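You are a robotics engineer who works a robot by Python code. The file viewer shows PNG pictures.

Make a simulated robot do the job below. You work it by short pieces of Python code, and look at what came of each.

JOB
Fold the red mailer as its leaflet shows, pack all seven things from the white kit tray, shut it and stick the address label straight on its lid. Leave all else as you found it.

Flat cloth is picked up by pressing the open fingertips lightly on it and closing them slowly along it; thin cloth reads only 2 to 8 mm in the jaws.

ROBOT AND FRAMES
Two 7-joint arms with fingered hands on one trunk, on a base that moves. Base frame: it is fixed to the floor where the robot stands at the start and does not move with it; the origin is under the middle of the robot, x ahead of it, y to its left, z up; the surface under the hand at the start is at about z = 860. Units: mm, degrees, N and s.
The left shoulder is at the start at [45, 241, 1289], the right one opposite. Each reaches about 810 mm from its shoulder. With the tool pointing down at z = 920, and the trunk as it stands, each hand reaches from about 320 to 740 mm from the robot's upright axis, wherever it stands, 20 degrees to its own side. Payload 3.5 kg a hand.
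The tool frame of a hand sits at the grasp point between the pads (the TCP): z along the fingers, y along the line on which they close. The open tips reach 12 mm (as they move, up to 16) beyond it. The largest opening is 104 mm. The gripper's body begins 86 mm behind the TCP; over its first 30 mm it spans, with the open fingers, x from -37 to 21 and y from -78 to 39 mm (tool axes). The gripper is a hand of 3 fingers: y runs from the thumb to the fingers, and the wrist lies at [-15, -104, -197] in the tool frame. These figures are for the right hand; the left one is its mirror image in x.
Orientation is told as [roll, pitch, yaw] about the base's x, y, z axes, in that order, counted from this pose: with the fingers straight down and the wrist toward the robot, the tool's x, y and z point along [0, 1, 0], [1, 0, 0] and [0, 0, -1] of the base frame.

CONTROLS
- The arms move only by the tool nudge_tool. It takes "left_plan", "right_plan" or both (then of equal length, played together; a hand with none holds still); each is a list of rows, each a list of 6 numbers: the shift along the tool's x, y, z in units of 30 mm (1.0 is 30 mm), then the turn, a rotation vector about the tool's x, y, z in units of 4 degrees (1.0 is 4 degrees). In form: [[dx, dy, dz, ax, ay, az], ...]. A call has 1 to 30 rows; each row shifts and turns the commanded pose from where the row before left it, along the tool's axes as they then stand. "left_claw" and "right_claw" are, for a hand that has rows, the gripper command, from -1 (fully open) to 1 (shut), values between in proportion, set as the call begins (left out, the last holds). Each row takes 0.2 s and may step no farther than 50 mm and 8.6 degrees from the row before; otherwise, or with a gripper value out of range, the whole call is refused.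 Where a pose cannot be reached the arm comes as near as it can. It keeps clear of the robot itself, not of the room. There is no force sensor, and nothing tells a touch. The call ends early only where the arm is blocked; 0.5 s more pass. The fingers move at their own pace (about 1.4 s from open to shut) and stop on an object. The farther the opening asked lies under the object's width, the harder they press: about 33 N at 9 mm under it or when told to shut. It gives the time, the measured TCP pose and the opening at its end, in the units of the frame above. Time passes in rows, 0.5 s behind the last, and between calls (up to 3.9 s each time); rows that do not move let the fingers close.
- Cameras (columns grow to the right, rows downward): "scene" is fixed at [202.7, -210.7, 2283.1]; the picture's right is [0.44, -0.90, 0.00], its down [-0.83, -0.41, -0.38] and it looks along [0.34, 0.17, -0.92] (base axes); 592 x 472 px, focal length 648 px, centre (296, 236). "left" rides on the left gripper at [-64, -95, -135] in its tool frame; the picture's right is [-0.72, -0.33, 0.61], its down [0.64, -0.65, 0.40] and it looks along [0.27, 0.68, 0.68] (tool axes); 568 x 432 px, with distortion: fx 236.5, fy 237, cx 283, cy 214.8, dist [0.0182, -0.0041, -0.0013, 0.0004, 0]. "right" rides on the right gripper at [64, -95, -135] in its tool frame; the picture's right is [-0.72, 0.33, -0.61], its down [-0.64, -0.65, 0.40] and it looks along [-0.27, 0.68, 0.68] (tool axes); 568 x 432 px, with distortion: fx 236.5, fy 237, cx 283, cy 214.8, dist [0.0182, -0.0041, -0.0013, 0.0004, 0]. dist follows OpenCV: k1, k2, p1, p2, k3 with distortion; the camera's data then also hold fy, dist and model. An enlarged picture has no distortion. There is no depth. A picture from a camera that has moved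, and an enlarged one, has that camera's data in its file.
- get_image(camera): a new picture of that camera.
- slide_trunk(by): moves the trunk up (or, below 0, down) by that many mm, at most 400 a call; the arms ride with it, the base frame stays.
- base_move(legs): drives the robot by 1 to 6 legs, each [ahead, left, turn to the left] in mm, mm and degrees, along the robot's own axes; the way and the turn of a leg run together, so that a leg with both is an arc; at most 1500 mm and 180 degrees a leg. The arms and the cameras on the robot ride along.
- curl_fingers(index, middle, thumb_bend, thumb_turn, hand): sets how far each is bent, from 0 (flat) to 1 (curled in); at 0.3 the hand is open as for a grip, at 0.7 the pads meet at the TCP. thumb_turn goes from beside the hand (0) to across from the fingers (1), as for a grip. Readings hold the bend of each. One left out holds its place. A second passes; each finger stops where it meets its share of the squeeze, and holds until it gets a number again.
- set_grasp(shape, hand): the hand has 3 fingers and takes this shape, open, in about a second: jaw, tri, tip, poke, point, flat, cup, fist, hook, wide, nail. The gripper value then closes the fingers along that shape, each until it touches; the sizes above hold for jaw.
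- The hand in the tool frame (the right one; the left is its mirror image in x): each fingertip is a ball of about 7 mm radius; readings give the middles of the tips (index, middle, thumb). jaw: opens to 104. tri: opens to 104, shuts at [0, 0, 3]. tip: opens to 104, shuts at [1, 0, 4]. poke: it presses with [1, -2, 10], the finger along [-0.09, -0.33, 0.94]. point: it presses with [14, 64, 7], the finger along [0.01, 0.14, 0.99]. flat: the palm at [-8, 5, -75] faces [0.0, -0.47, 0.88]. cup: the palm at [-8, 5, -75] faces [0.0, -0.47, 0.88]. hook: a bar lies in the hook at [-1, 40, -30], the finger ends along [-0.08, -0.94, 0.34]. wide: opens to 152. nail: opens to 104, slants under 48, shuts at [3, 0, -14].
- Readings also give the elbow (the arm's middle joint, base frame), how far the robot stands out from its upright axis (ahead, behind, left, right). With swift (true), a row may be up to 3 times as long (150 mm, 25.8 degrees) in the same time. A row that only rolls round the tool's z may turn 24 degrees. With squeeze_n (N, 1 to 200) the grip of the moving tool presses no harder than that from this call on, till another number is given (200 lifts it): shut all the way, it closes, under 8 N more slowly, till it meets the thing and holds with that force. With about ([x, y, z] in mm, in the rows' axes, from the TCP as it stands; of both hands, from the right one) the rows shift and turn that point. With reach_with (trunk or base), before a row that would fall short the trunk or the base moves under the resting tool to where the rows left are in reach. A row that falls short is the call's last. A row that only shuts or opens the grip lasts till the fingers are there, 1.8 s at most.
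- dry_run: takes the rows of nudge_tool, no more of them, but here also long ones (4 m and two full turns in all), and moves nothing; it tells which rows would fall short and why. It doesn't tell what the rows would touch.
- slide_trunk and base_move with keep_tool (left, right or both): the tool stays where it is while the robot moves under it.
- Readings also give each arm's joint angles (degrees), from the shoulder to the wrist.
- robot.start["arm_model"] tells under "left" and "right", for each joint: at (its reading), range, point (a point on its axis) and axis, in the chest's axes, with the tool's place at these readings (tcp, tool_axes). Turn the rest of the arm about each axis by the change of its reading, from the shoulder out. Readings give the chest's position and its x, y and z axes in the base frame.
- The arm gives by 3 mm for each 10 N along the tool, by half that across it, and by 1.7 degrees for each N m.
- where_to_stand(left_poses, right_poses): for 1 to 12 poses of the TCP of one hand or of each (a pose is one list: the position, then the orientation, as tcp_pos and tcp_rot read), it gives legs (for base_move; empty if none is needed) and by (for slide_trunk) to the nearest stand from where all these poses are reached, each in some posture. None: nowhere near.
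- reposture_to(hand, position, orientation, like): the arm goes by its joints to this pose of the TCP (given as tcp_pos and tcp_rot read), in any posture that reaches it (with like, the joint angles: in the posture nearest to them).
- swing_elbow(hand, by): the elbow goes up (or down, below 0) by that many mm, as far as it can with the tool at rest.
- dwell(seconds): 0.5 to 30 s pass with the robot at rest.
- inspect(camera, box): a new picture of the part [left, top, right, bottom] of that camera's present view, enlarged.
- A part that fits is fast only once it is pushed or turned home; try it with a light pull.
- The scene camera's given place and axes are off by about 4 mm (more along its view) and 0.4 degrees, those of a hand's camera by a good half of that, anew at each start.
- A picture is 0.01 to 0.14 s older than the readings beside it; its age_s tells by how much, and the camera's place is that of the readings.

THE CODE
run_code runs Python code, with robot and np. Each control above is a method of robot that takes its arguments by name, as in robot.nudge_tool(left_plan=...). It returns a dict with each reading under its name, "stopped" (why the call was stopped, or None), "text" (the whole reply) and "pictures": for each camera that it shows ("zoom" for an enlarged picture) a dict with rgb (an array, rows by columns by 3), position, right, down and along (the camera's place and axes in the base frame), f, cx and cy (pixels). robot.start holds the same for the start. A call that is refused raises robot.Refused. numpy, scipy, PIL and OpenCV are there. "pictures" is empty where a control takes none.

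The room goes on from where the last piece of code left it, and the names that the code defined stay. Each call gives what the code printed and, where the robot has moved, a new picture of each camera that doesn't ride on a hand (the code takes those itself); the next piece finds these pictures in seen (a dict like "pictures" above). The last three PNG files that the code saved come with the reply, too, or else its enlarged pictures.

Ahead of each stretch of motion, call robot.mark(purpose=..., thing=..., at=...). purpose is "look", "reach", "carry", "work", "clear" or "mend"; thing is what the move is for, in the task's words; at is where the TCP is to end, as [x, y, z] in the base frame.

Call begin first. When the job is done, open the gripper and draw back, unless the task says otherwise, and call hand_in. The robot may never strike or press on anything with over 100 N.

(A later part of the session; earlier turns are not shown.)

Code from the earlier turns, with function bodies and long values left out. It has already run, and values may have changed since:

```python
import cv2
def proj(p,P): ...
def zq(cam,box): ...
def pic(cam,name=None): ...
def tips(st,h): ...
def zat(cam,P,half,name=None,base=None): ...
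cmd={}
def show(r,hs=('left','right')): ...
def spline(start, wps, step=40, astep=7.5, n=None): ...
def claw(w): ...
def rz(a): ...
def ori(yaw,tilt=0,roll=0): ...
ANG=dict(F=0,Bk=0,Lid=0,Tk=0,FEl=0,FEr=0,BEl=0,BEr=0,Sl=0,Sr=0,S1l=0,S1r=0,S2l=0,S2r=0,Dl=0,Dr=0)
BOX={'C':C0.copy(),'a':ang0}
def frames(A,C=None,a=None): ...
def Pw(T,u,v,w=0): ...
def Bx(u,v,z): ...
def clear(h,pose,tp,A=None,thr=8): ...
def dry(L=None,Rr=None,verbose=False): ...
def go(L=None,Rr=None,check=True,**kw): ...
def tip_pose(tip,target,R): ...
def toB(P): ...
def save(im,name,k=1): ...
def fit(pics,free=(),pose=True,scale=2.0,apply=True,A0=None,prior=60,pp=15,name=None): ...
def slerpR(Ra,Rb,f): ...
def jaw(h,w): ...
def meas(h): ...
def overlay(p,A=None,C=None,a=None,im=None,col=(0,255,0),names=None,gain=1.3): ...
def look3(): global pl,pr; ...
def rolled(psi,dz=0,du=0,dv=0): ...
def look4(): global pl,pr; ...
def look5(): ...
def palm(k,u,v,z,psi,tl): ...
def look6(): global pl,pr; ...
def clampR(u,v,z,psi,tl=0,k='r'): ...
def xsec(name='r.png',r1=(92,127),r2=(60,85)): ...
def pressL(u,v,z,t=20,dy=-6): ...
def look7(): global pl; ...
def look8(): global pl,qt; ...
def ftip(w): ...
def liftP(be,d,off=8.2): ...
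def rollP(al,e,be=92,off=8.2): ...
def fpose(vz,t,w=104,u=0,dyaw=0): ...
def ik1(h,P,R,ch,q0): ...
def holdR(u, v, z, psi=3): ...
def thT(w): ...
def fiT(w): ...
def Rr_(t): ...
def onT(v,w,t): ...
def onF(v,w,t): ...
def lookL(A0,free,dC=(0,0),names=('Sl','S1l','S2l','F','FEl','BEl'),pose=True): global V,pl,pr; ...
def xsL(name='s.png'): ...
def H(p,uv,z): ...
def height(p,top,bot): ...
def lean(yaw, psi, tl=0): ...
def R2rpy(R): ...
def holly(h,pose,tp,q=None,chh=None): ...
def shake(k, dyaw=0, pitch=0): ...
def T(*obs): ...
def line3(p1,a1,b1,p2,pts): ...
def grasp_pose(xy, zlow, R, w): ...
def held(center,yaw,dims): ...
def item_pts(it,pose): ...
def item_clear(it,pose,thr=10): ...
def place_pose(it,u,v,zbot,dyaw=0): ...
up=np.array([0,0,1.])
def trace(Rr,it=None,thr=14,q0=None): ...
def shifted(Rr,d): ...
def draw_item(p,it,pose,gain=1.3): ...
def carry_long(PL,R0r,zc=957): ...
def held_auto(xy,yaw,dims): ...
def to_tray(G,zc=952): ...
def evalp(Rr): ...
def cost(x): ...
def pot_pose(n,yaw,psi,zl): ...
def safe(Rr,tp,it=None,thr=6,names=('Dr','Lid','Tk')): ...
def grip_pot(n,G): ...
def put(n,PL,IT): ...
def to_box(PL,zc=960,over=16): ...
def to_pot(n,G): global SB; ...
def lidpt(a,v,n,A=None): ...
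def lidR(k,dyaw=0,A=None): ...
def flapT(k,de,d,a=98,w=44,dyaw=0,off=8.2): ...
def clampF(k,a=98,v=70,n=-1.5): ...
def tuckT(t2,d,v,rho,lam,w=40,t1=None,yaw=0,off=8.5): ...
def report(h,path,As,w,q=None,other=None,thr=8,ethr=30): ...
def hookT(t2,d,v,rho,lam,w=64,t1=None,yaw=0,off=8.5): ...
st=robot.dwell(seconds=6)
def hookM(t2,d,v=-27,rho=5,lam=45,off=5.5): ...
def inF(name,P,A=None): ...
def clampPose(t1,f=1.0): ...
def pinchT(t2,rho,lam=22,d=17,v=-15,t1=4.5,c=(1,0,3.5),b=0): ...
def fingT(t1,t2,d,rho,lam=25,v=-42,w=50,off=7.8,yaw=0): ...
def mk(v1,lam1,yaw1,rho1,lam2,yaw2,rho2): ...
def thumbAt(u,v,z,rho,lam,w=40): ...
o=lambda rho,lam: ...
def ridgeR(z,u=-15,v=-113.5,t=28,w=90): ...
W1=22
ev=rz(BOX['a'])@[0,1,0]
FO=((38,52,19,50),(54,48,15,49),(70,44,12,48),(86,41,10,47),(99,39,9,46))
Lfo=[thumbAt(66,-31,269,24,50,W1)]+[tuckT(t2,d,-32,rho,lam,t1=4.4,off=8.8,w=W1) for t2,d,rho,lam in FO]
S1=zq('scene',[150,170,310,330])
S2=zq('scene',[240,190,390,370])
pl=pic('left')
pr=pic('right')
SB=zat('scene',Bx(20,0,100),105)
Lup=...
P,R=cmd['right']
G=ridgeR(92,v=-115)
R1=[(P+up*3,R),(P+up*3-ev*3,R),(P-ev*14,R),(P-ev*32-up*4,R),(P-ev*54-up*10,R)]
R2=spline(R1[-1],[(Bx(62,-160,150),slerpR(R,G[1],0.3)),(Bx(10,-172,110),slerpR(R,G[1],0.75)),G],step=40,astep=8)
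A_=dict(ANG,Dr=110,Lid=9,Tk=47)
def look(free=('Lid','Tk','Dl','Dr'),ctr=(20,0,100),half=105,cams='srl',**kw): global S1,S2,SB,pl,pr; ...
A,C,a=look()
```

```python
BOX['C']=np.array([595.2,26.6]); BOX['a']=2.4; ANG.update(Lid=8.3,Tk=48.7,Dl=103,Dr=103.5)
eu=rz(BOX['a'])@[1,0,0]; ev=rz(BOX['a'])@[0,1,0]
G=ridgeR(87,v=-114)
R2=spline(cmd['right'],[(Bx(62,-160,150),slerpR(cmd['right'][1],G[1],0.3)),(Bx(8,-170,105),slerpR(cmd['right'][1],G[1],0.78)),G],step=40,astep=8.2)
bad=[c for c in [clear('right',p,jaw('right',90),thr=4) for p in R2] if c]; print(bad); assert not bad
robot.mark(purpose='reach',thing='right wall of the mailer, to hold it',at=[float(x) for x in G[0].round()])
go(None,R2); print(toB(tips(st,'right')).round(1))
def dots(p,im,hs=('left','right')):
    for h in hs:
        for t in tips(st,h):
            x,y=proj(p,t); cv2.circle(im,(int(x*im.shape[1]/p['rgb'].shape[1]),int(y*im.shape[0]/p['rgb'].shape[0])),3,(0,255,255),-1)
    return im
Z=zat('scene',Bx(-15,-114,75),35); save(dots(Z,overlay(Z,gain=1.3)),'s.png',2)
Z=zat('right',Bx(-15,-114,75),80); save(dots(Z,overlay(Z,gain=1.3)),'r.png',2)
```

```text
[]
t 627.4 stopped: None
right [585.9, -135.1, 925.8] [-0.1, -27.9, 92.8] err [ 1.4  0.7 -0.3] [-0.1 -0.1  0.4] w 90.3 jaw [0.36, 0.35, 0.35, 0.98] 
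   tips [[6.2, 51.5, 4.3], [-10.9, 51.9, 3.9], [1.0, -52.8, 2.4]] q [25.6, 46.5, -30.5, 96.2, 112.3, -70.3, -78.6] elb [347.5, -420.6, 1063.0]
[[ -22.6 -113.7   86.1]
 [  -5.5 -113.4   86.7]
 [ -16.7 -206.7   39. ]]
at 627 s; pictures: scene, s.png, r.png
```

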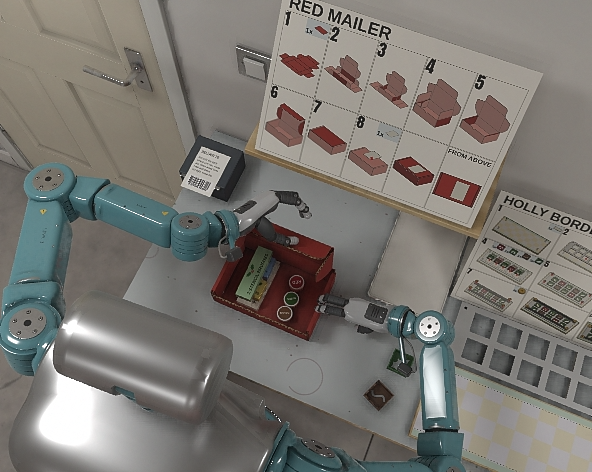

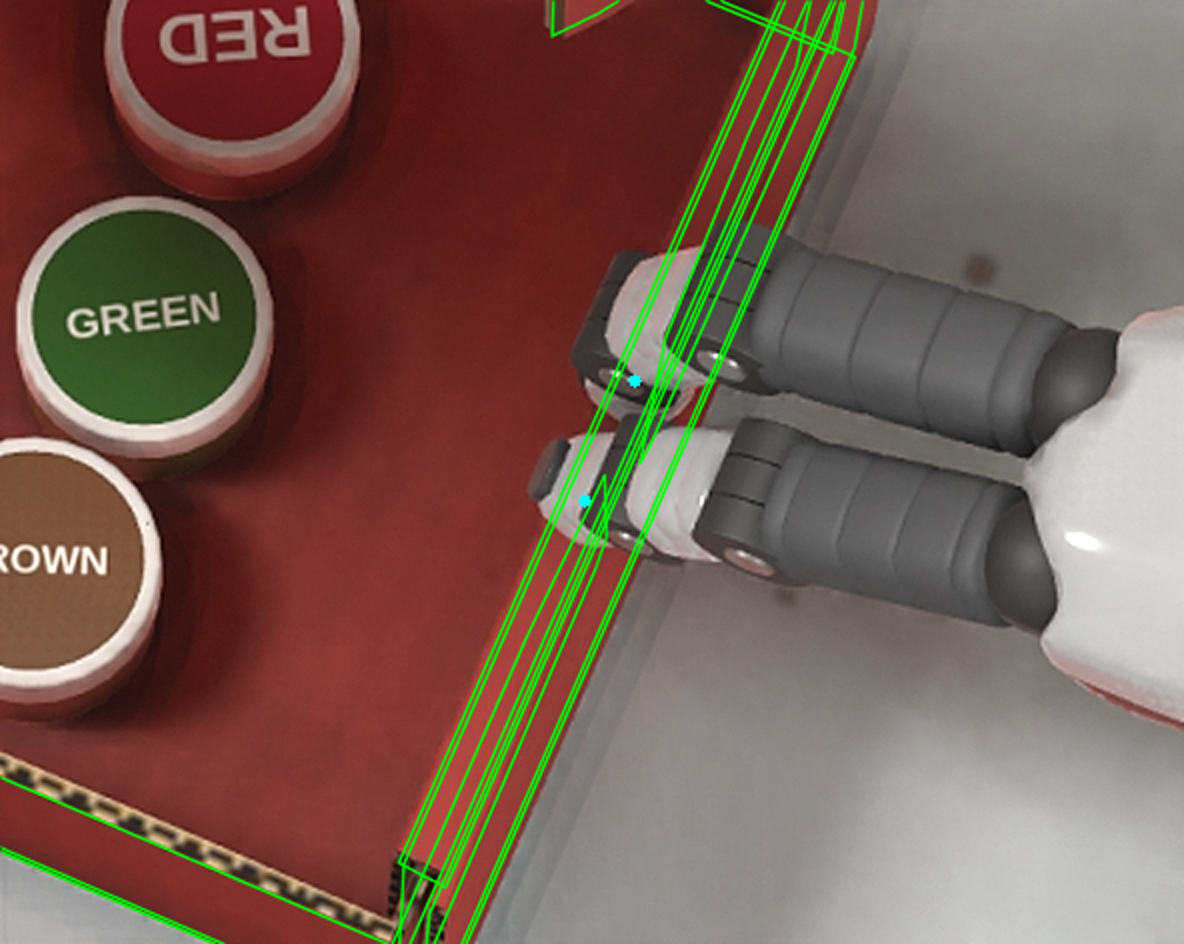

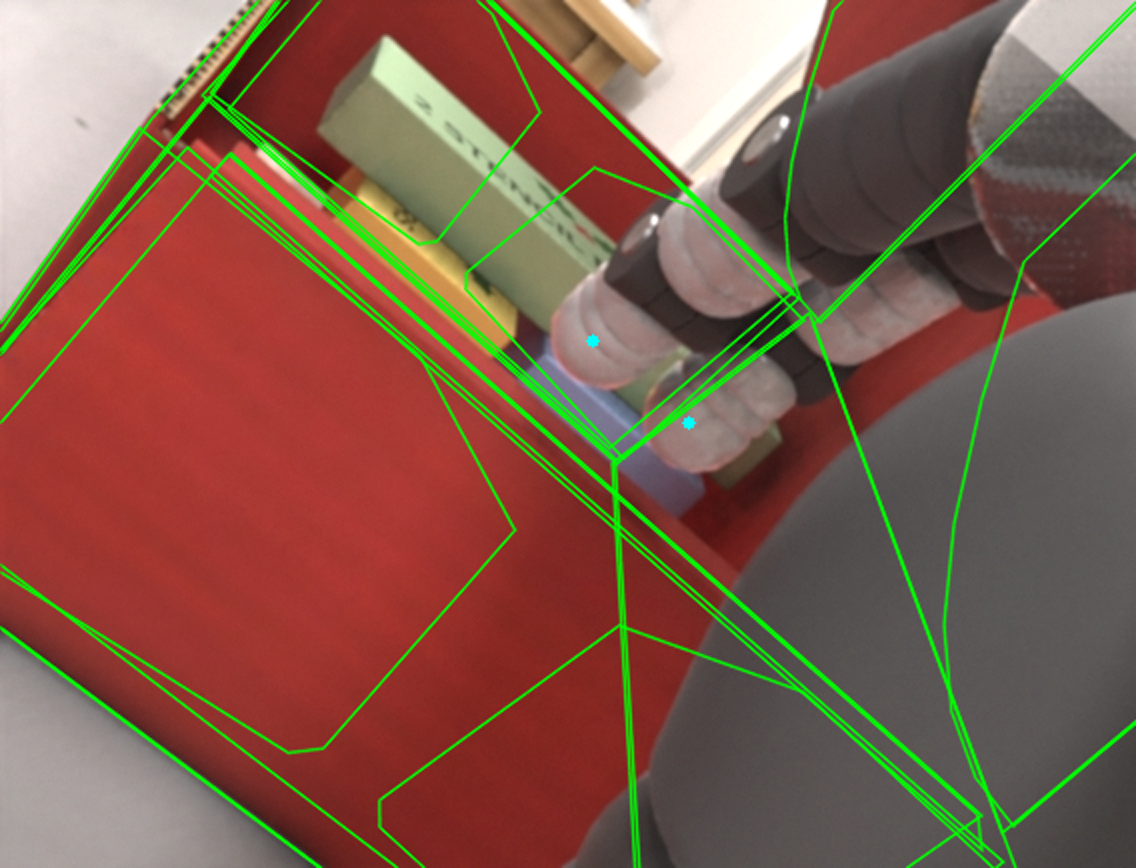

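```python
def ridgeHold(z): 
    p=ridgeR(z,v=-114.3); return p
robot.mark(purpose='work',thing='hold the mailer by its right wall',at=[float(x) for x in ridgeHold(75)[0].round()])
go(None,[ridgeHold(80),ridgeHold(75)]); print(toB(tips(st,'right')).round(1))
Z=zat('scene',Bx(-15,-114,75),35); save(dots(Z,overlay(Z,gain=1.3)),'s.png',2)
Z=zat('right',Bx(-15,-114,75),80); save(dots(Z,np.clip(Z['rgb']*1.3,0,255).astype(np.uint8)),'r.png',2)
```

```text
t 628.3 stopped: None
right [584.9, -135.5, 915.8] [-0.1, -28.4, 92.7] err [0.4 0.6 1.7] [ 0.4 -0.1  0.3] w 90.9 jaw [0.35, 0.34, 0.35, 0.98] 
   tips [[5.8, 53.0, 4.5], [-10.6, 54.0, 3.5], [1.0, -52.8, 2.4]] q [24.8, 45.6, -30.4, 94.3, 112.5, -70.5, -80.7] elb [349.3, -416.2, 1059.3]
[[ -23.1 -112.8   77. ]
 [  -6.7 -112.3   78.4]
 [ -17.8 -206.8   28.6]]
at 628 s; pictures: scene, s.png, r.png
```

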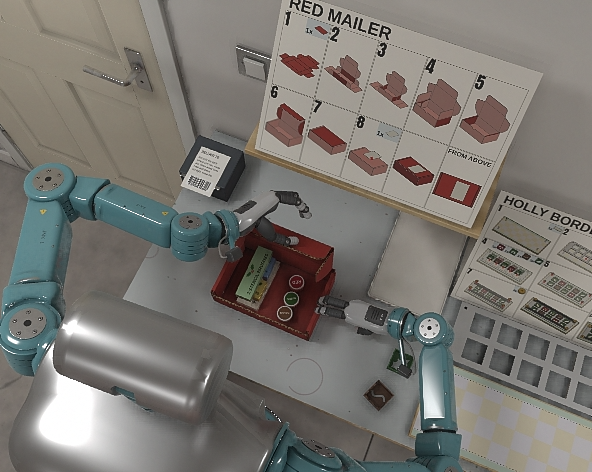

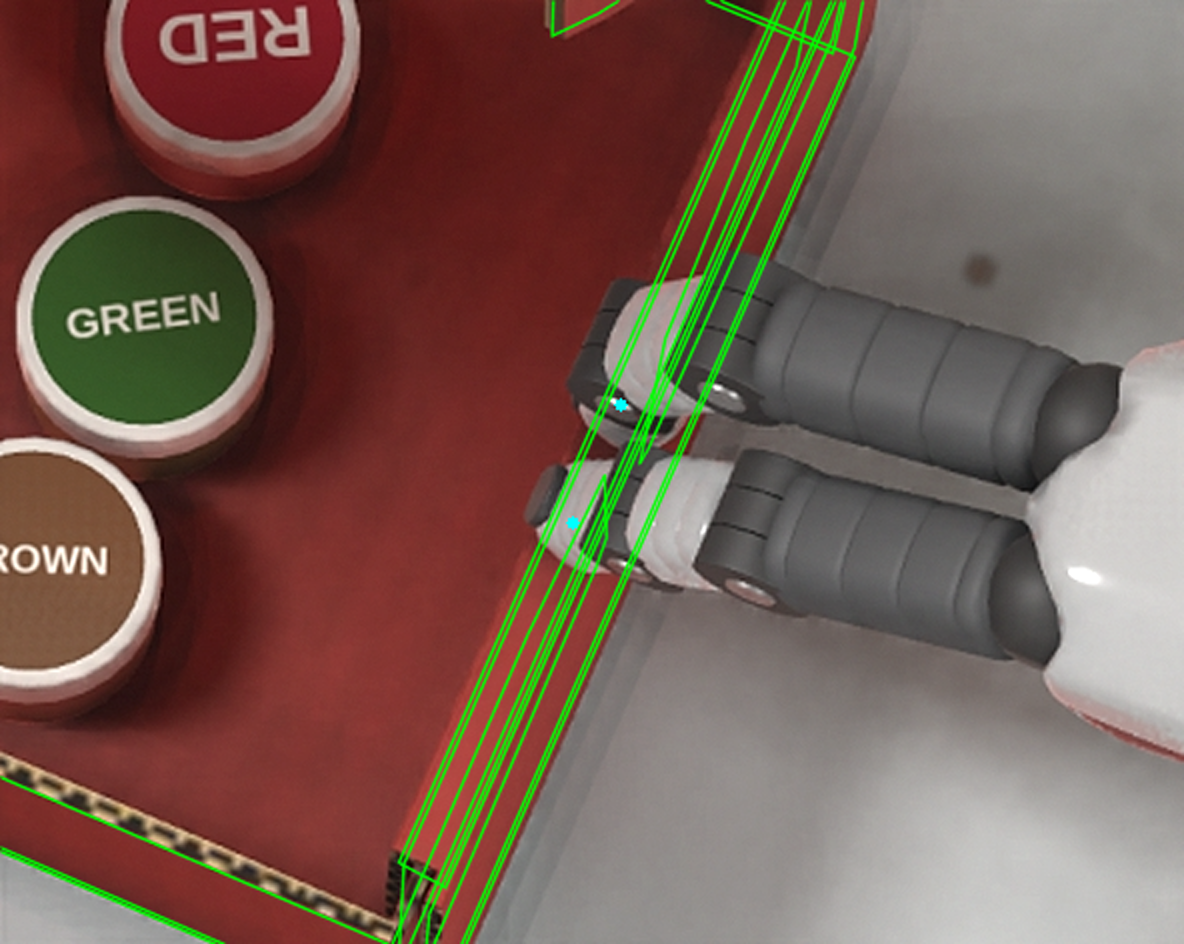

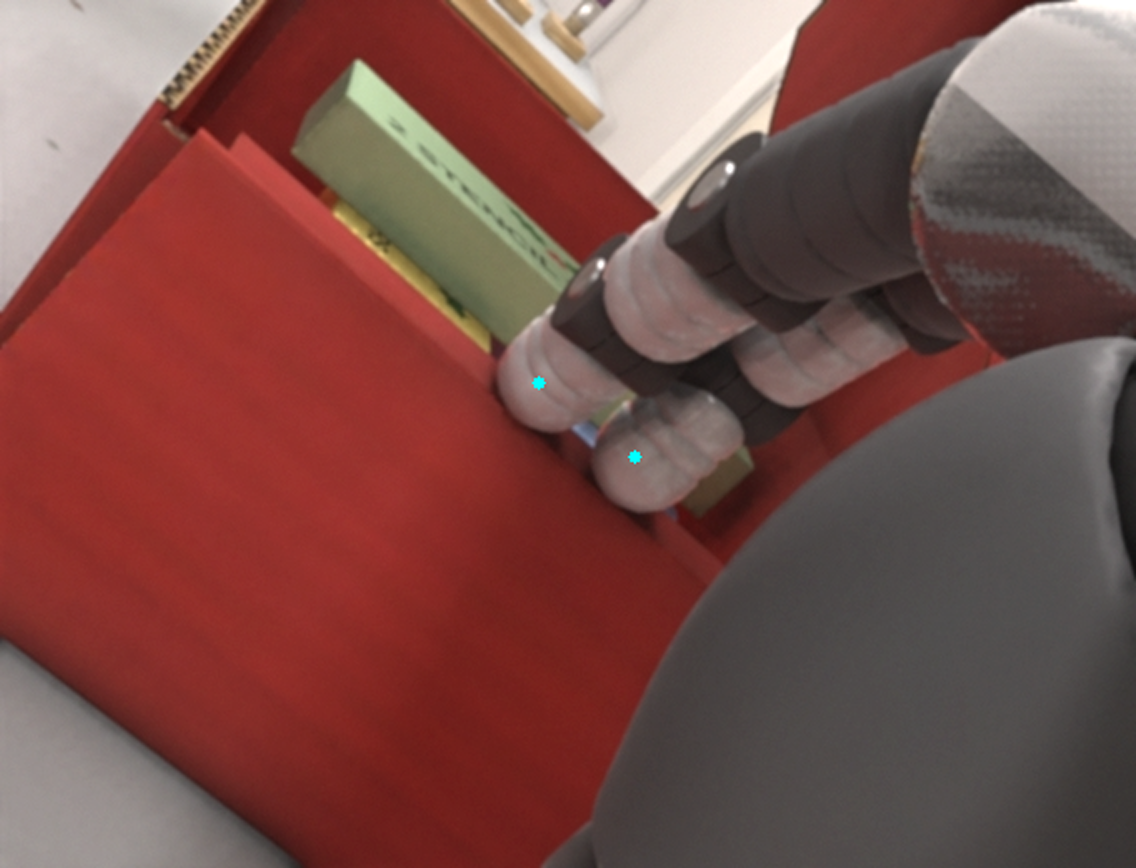

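```python
Rh=ridgeR(70.8,v=-115.3)
F1=((8.5,49,50,15,48,0),(16,56,48,12,47,-1),(24,66,45,10,46,-2),(31,78,42,8,45,-4),(36,90,40,8,44,-6),(40,99,39,9.5,44,-7))
Lq=[tuckT(t2,d,-32,rho,lam,t1=t1,off=8.8,yaw=yw) for t1,t2,d,rho,lam,yw in F1]
report('left',Lq,[dict(ANG,Lid=s[0],Tk=s[1]) for s in F1],40,thr=5)
robot.mark(purpose='work',thing='shut the lid of the mailer',at=[float(x) for x in tuckT(99,38,-32,39,44,t1=77,yaw=-19)[0].round()])
go(Lq,[Rh]*len(Lq)); ANG.update(Lid=40,Tk=99); print(toB(tips(st,'right')).round(1))
A,C,a=look(('Lid','Tk'),ctr=(0,0,90))
print((inF('Tk',tips(st,'left'),A)-[288.3,0,0]).round(1))
```

```text
[ 65. -30. 261.] [ 78  36 -83 128  17 -59 119] 0.0 Tk-thumb:-0.5 Tk-tipT:1.8 |  | hh 149
[ 40. -30. 247.] [ 77  36 -84 132  18 -62 119] 0.0 Tk-thumb:3.1 Tk-tipT:1.6 |  | hh 134
[ 17. -31. 227.] [ 75  36 -85 134  16 -64 120] 0.0 Tk-tipT:1.3 |  | hh 119
[  2. -32. 205.] [ 73  36 -87 135  16 -62 120] 0.0 Lid-tipM:3.0 Tk-tipT:0.9 |  | hh 105
[ -5. -33. 187.] [ 72  37 -89 134  14 -60 119] 0.0 Lid-tipI:3.5 Lid-tipM:0.0 Tk-tipT:0.6 |  | hh 94
[ -9. -33. 175.] [ 69  37 -90 134   9 -59 119] 0.0 Lid-tipI:2.7 Lid-tipM:-1.2 Tk-tipT:0.4 |  | hh 86
t 630.1 stopped: None
left [584.4, -8.0, 1036.2] [-44.2, -9.1, -4.7] err [-3.3 -1.   1.4] [-0.2  0.4 -0.1] w 41.4 jaw [0.55, 0.54, 0.53, 1.0] 
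   tips [[-6.3, 26.8, 4.5], [11.0, 27.1, 4.1], [-1.4, -29.9, 2.5]] q [69.2, 37.1, -90.1, 133.8, 10.0, -58.7, 118.3] elb [478.3, 431.6, 1147.4]
right [586.9, -136.1, 915.6] [-0.3, -29.1, 92.8] err [2.4 1.  5.7] [ 1.1 -0.2  0.3] w 91.1 jaw [0.35, 0.34, 0.35, 0.98] 
   tips [[5.8, 53.0, 4.5], [-11.1, 52.8, 3.9], [1.0, -52.8, 2.4]] q [24.5, 45.2, -30.2, 93.2, 113.1, -70.8, -82.1] elb [344.2, -415.8, 1057.1]
[[ -21.2 -113.7   77.4]
 [  -4.3 -114.1   77.9]
 [ -15.8 -207.2   27.8]]
fit C [596.9  27.4] a 2.51 {'Lid': np.float64(43.9), 'Tk': np.float64(59.8)} med 1.57 in 0.56
[[-22.2 -45.    4.5]
 [-24.2 -32.6  16.5]
 [ 33.4 -33.2   7.3]]
at 631 s; pictures: scene, s.png, r.png, l.png
```

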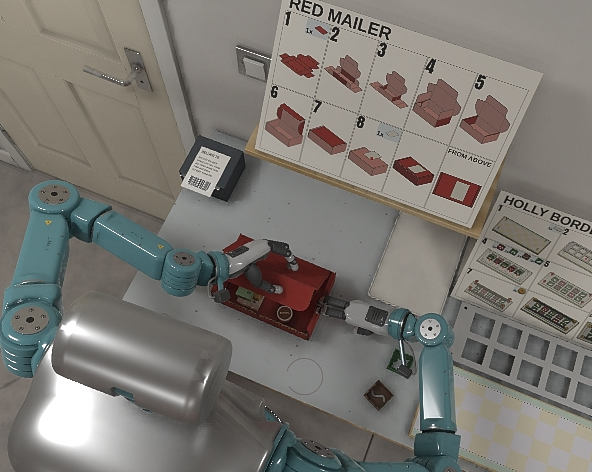

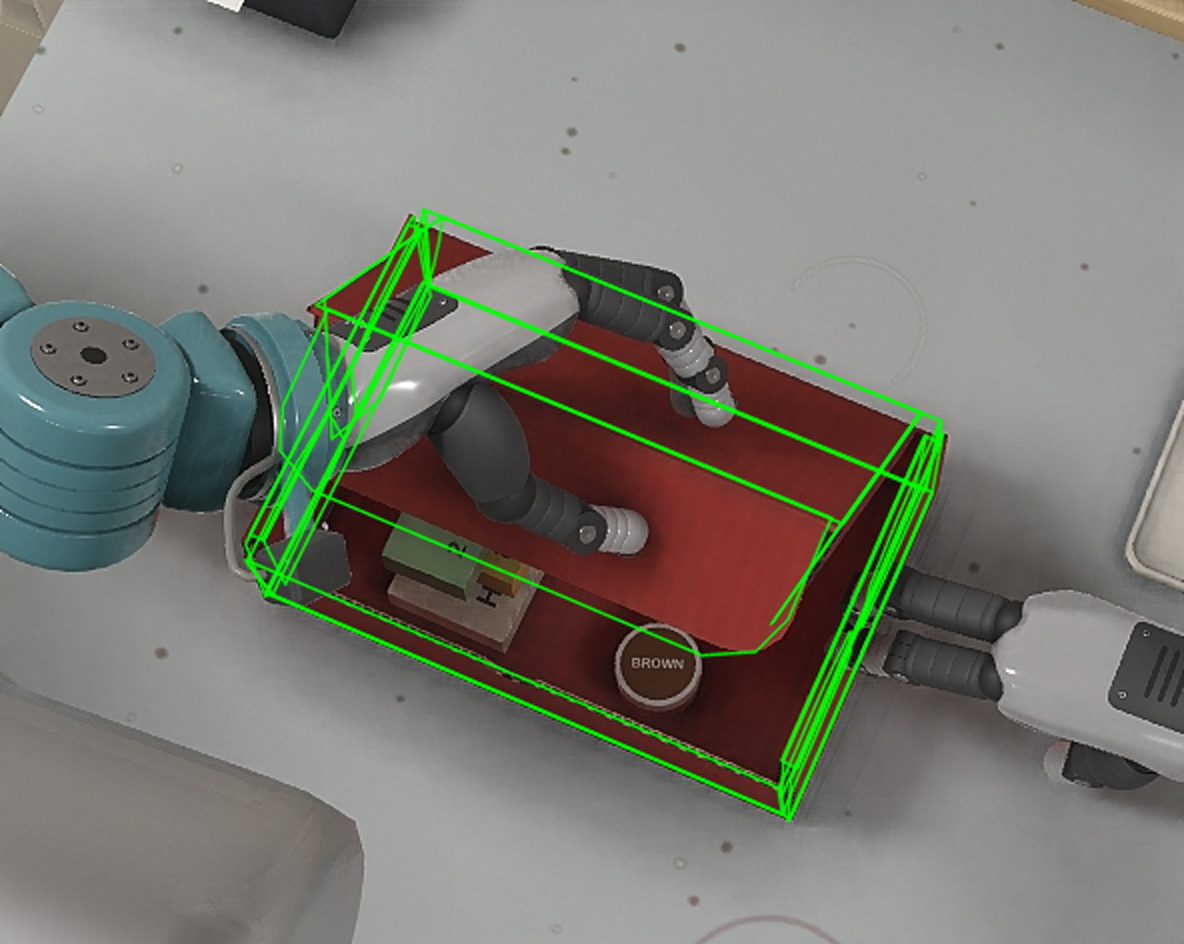

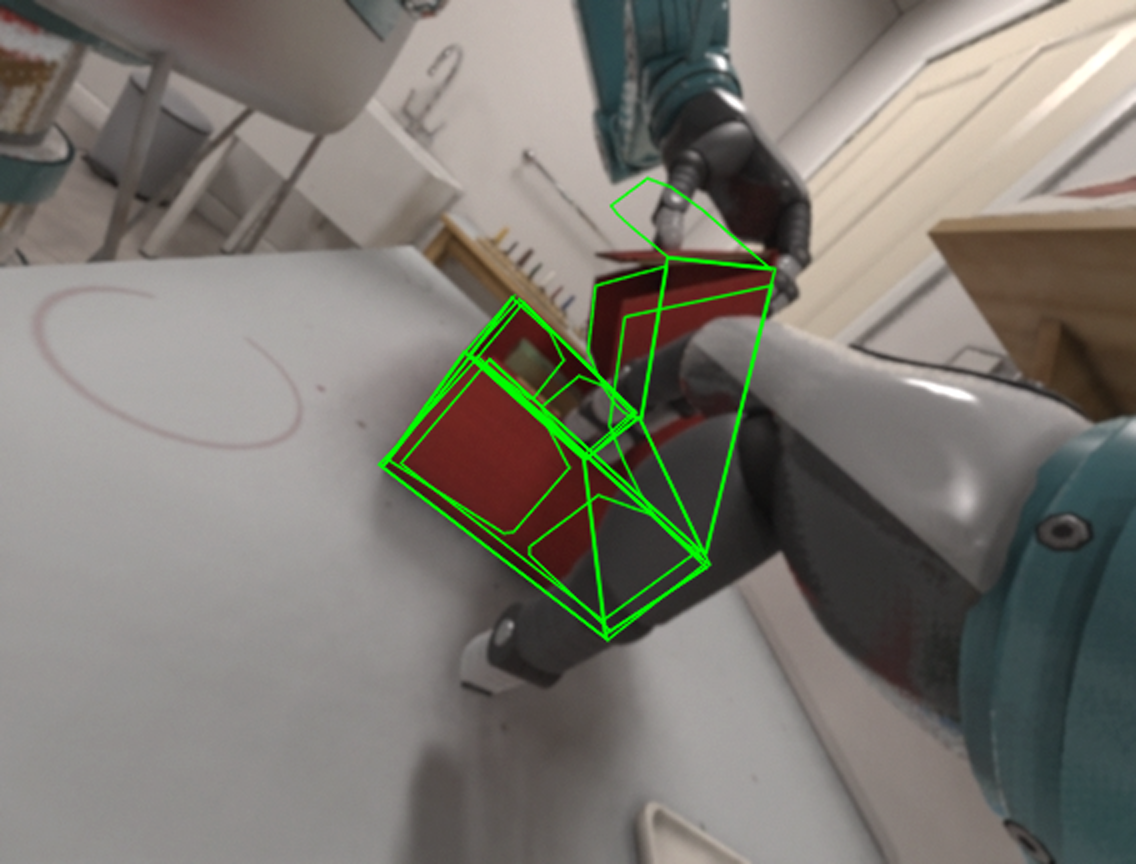

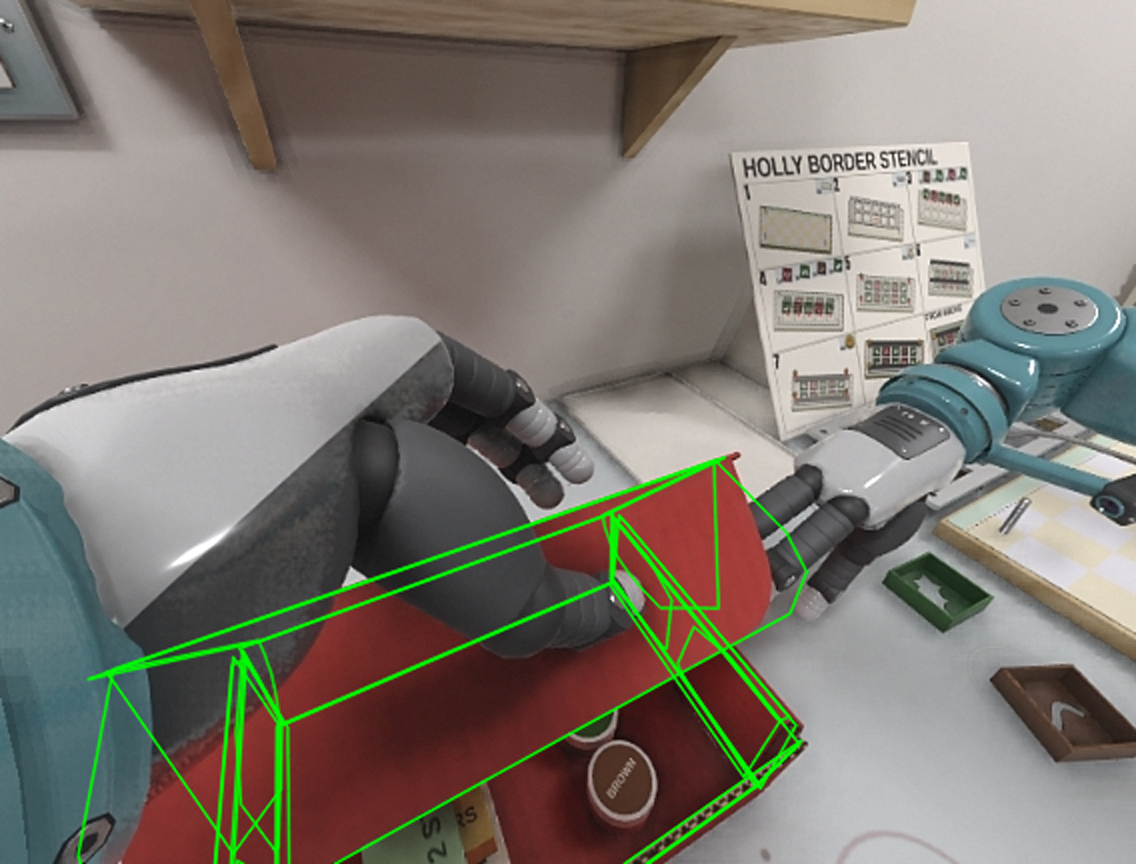

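```python
Z1=zq('right',[270,100,420,214]); 
for t0 in (88,100):
    A,C,a=fit([S1,S2,pr,pl,Z1],free=('Lid','Tk','Bk'),A0=dict(ANG,Lid=43,Tk=t0),apply=False,scale=1.0)
    print((inF('Tk',tips(st,'left'),A)-[288.3,0,0]).round(1))
nm=['Lid','Tk','Dr','Dl','Bk','F']
save(overlay(SB,A,C,a,gain=1.3,names=nm),'s.png',2); save(overlay(Z1,A,C,a,gain=1.3,names=nm),'r.png',2); save(overlay(pl,A,C,a,gain=1.2,names=nm),'l.png',2)
```

```text
fit C [596.9  26.8] a 2.48 {'Lid': np.float64(36.2), 'Tk': np.float64(95.4), 'Bk': np.float64(90.8)} med 1.48 in 0.56
[[-16.8 -45.   21. ]
 [-11.8 -32.6  32. ]
 [ 30.9 -33.2  -7.8]]
fit C [596.8  26.8] a 2.48 {'Lid': np.float64(36.1), 'Tk': np.float64(95.5), 'Bk': np.float64(90.8)} med 1.48 in 0.56
[[-16.8 -45.   21. ]
 [-11.8 -32.6  32. ]
 [ 30.9 -33.2  -7.8]]
at 631 s; pictures: s.png, r.png, l.png
```

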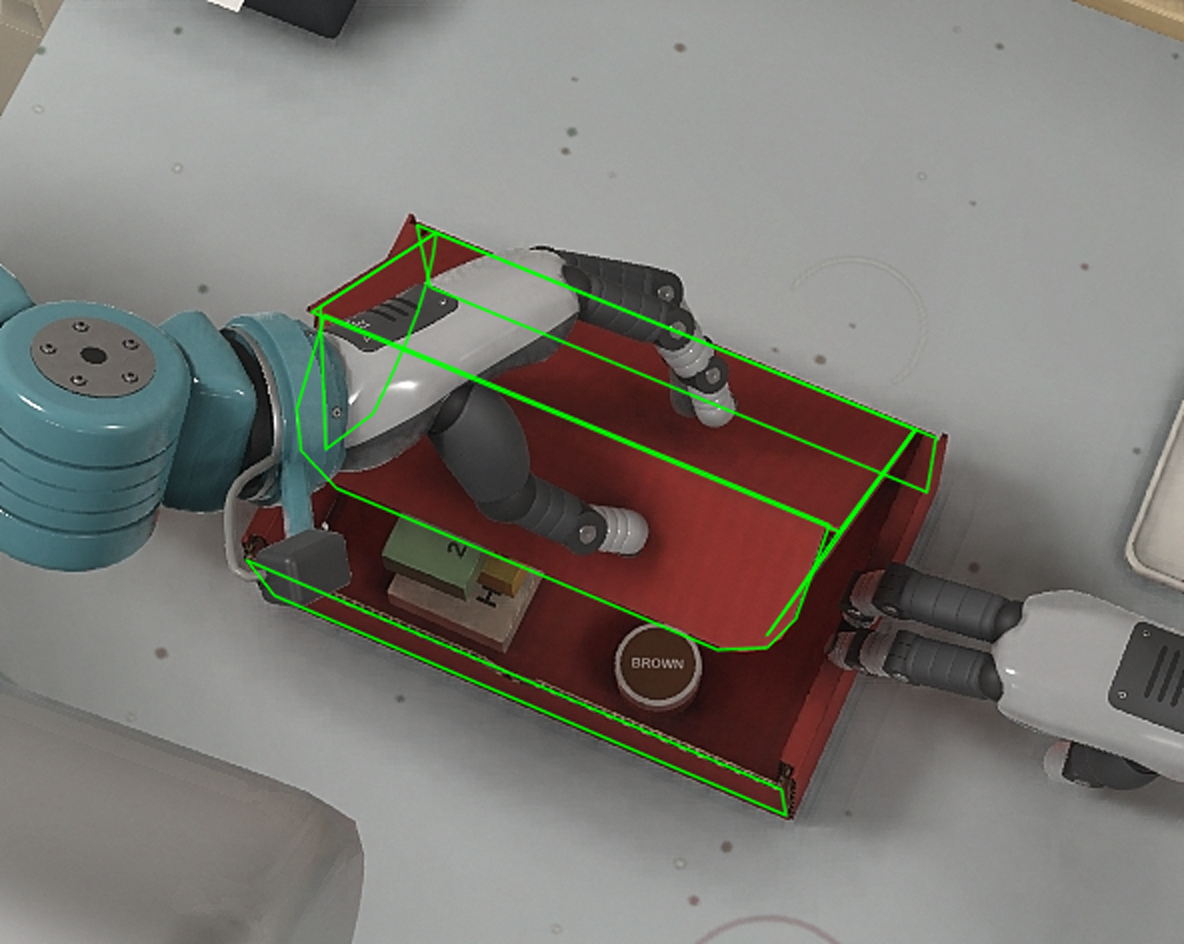

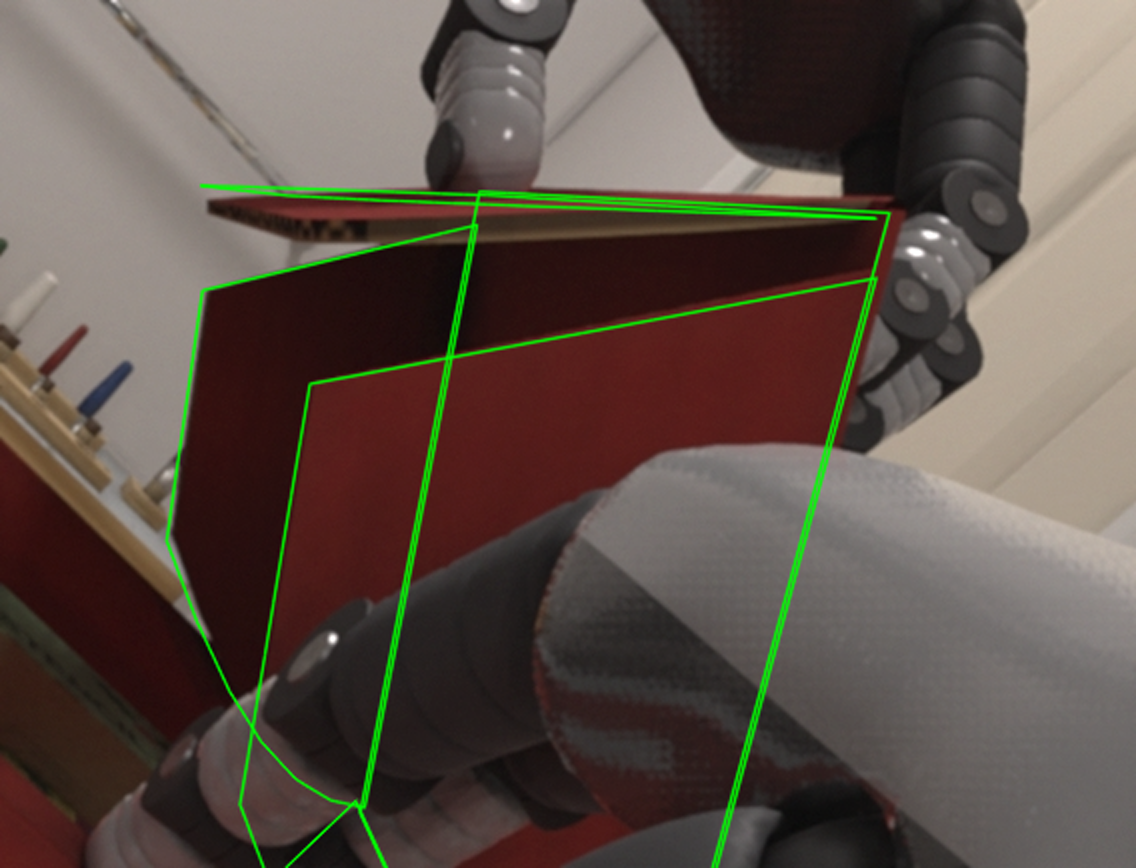

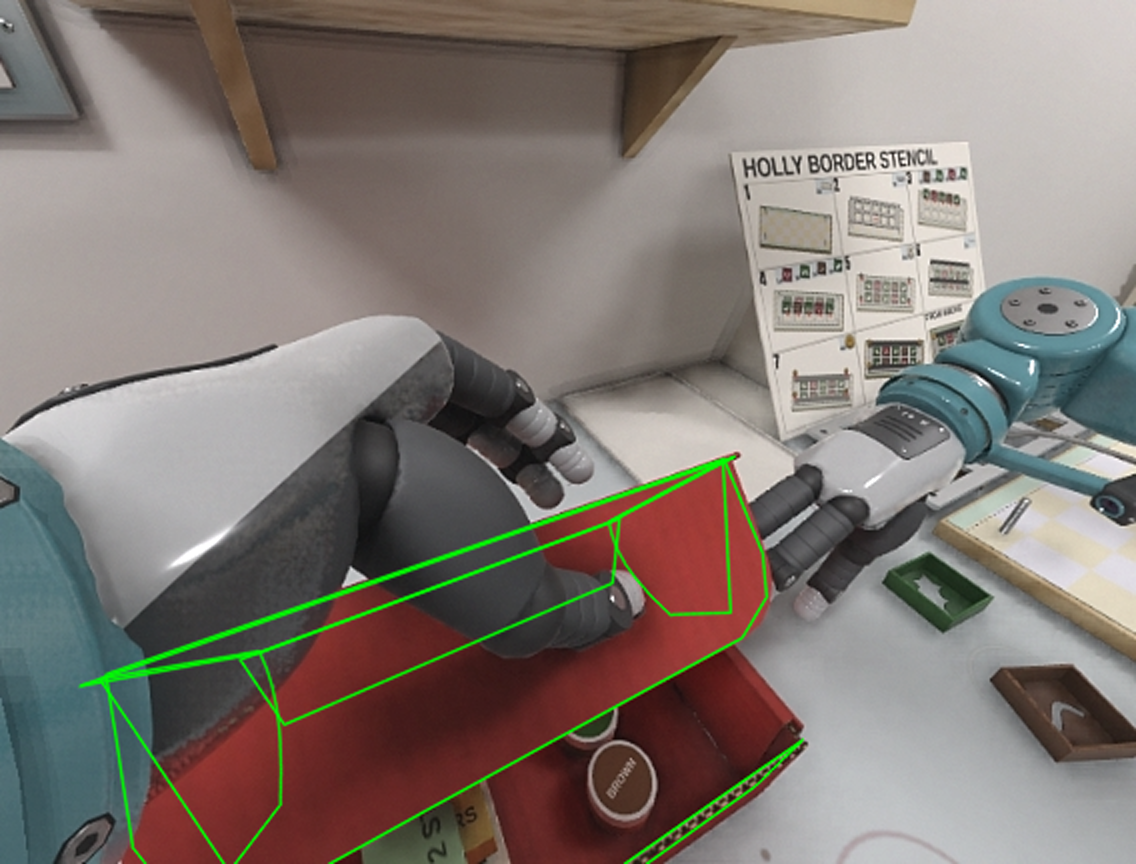

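```python
BOX['C']=np.array([596.3,26.7]); BOX['a']=2.45; ANG.update(Bk=84.8,Lid=43,Tk=92)
def cageT(t1,t2,d,yaw,gap=10.5,lam=44,v=-32.5,Bk=84.8,w=41):
    A=dict(ANG,Bk=Bk,Lid=t1,Tk=t2); F_=frames(A); best=None
    for rho in np.arange(-20,60,0.25):
        p=tip_pose([-1,-30,2.6],Pw(F_['Tk'],288.3+d,v,-8.3),ori(BOX['a']+yaw,rho,-lam))
        n=((p[0]+np.array([[-6.3,26.8,4.5],[11,27.1,4.1]])@p[1].T-F_['Lid'][:3,3])@F_['Lid'][:3,2]).max()
        if best is None or abs(n+gap)<best[0]: best=(abs(n+gap),p,rho)
    return best[1],best[2]
eL=np.array(st['left_tcp_pos'])-cmd['left'][0]; print(eL, toB(meas('left')[0]).round(1))
for s in ((43,91,32,-7),(50,93,32,-10),(57,95,32,-13),(63,96,32,-15),(68,97,32,-17),(74,97,32,-18),(79,97,32,-19)):
    p,rho=cageT(*s); print(s,rho,toB(p[0]).round(1),'tip',toB(Pw(frames(dict(ANG,Lid=s[0],Tk=s[1]))['Tk'],351.7,0,-1.5)).round(1),clear('left',p,jaw('left',41),dict(ANG,Lid=s[0],Tk=s[1]),thr=3))
Lq=[cageT(*s)[0] for s in ((50,93,32,-10),(57,95,32,-13),(63,96,32,-15),(67,97,32,-17))]
Lq=[(p[0]-eL*0.7,p[1]) for p in Lq]; print(dry(Lq+[cageT(74,97,32,-18)[0],cageT(79,97,32,-19)[0]],None))
```

```text
[-3.34 -1.    1.44] [-13.4 -34.2 176.2]
(43, 91, 32, -7) 4.0 [ -8.2 -33.6 173.9] tip [-58.4   0.  145.6] Tk-tipT:-1.8
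(50, 93, 32, -10) 11.5 [-19.8 -35.1 161.5] tip [-65.   -0.  126.6] Tk-tipT:-1.8
(57, 95, 32, -13) 19.0 [-29.7 -36.3 148. ] tip [-69.    0.  107.1] Tk-tipT:-1.8
(63, 96, 32, -15) 25.5 [-37.  -36.9 135.9] tip [-71.1  -0.   90.7] Tk-tipT:-1.8
(68, 97, 32, -17) 30.75 [-42.  -37.4 125.2] tip [-71.3   0.   77. ] Tk-tipT:-1.9
(74, 97, 32, -18) 36.75 [-47.1 -37.3 112.1] tip [-71.2   0.   61.1] Tk-tipT:-1.8
(79, 97, 32, -19) 41.75 [-50.3 -37.1 100.8] tip [-69.9   0.   47.9] Tk-tipT:-1.8
True
at 631 s; pictures: scene
```

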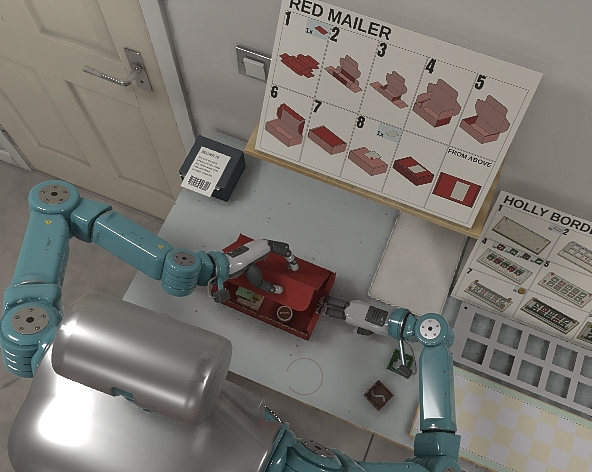

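```python
Lq=[cageT(*s)[0] for s in ((50,92,32,-10),(56,94,32,-12.5),(62,96,32,-15),(66,97,32,-17))]
go(Lq,None); ANG.update(Lid=63,Tk=100,Bk=88)
S1=zq('scene',[150,170,310,330]); S2=zq('scene',[240,190,390,370]); pl=pic('left'); pr=pic('right'); SB=zat('scene',Bx(0,0,80),90)
Z1=zat('right',Bx(-60,-40,95),75,base=pr); Z2=zat('left',Bx(-70,-50,75),110,base=pl)
A,C,a=fit([S1,S2,pr,pl,Z1],free=('Lid','Tk','Bk'),apply=False,scale=1.0)
print((inF('Tk',tips(st,'left'),A)-[288.3,0,0]).round(1),'tip',toB(Pw(frames(A,C,a)['Tk'],351.7,0,-1.5)).round(1)); show(st,('right',))
save(overlay(SB,A,C,a,gain=1.3,names=nm),'s.png',2); save(overlay(Z1,A,C,a,gain=1.4,names=nm),'r.png',2); save(overlay(Z2,A,C,a,gain=1.3,names=['Tk','F']),'l.png',2)
```

```text
t 632.1 stopped: None
left [553.4, -13.2, 989.5] [-44.1, -28.4, -14.8] err [-4.5 -0.6  0.1] [ 0.   0.4 -0.3] w 39.3 jaw [0.55, 0.54, 0.55, 1.0] 
   tips [[-6.3, 26.8, 4.5], [11.0, 27.1, 4.1], [1.2, -28.3, 3.1]] q [52.5, 40.8, -93.7, 129.2, -29.4, -41.6, 119.2] elb [426.0, 445.6, 1089.3]
fit C [597.   28.3] a 2.22 {'Lid': np.float64(62.4), 'Tk': np.float64(103.6), 'Bk': np.float64(90.3)} med 0.43 in 0.73
[[-13.6 -52.2  27.2]
 [ -5.9 -41.8  38.7]
 [ 25.6 -32.3  -7. ]] tip [-70.2   1.8  75.3]
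t 632.1 stopped: None
right [585.5, -135.5, 915.0] [-0.3, -29.1, 92.8] err [1.  1.6 5.1] [ 1.1 -0.2  0.3] w 91.0 jaw [0.36, 0.35, 0.35, 0.98] 
   tips [[6.5, 52.5, 3.7], [-10.4, 51.3, 4.2], [1.0, -52.8, 2.4]] q [24.6, 45.1, -30.2, 93.2, 113.2, -70.8, -82.0] elb [348.4, -413.1, 1060.4]
at 632 s; pictures: scene, s.png, r.png, l.png
```

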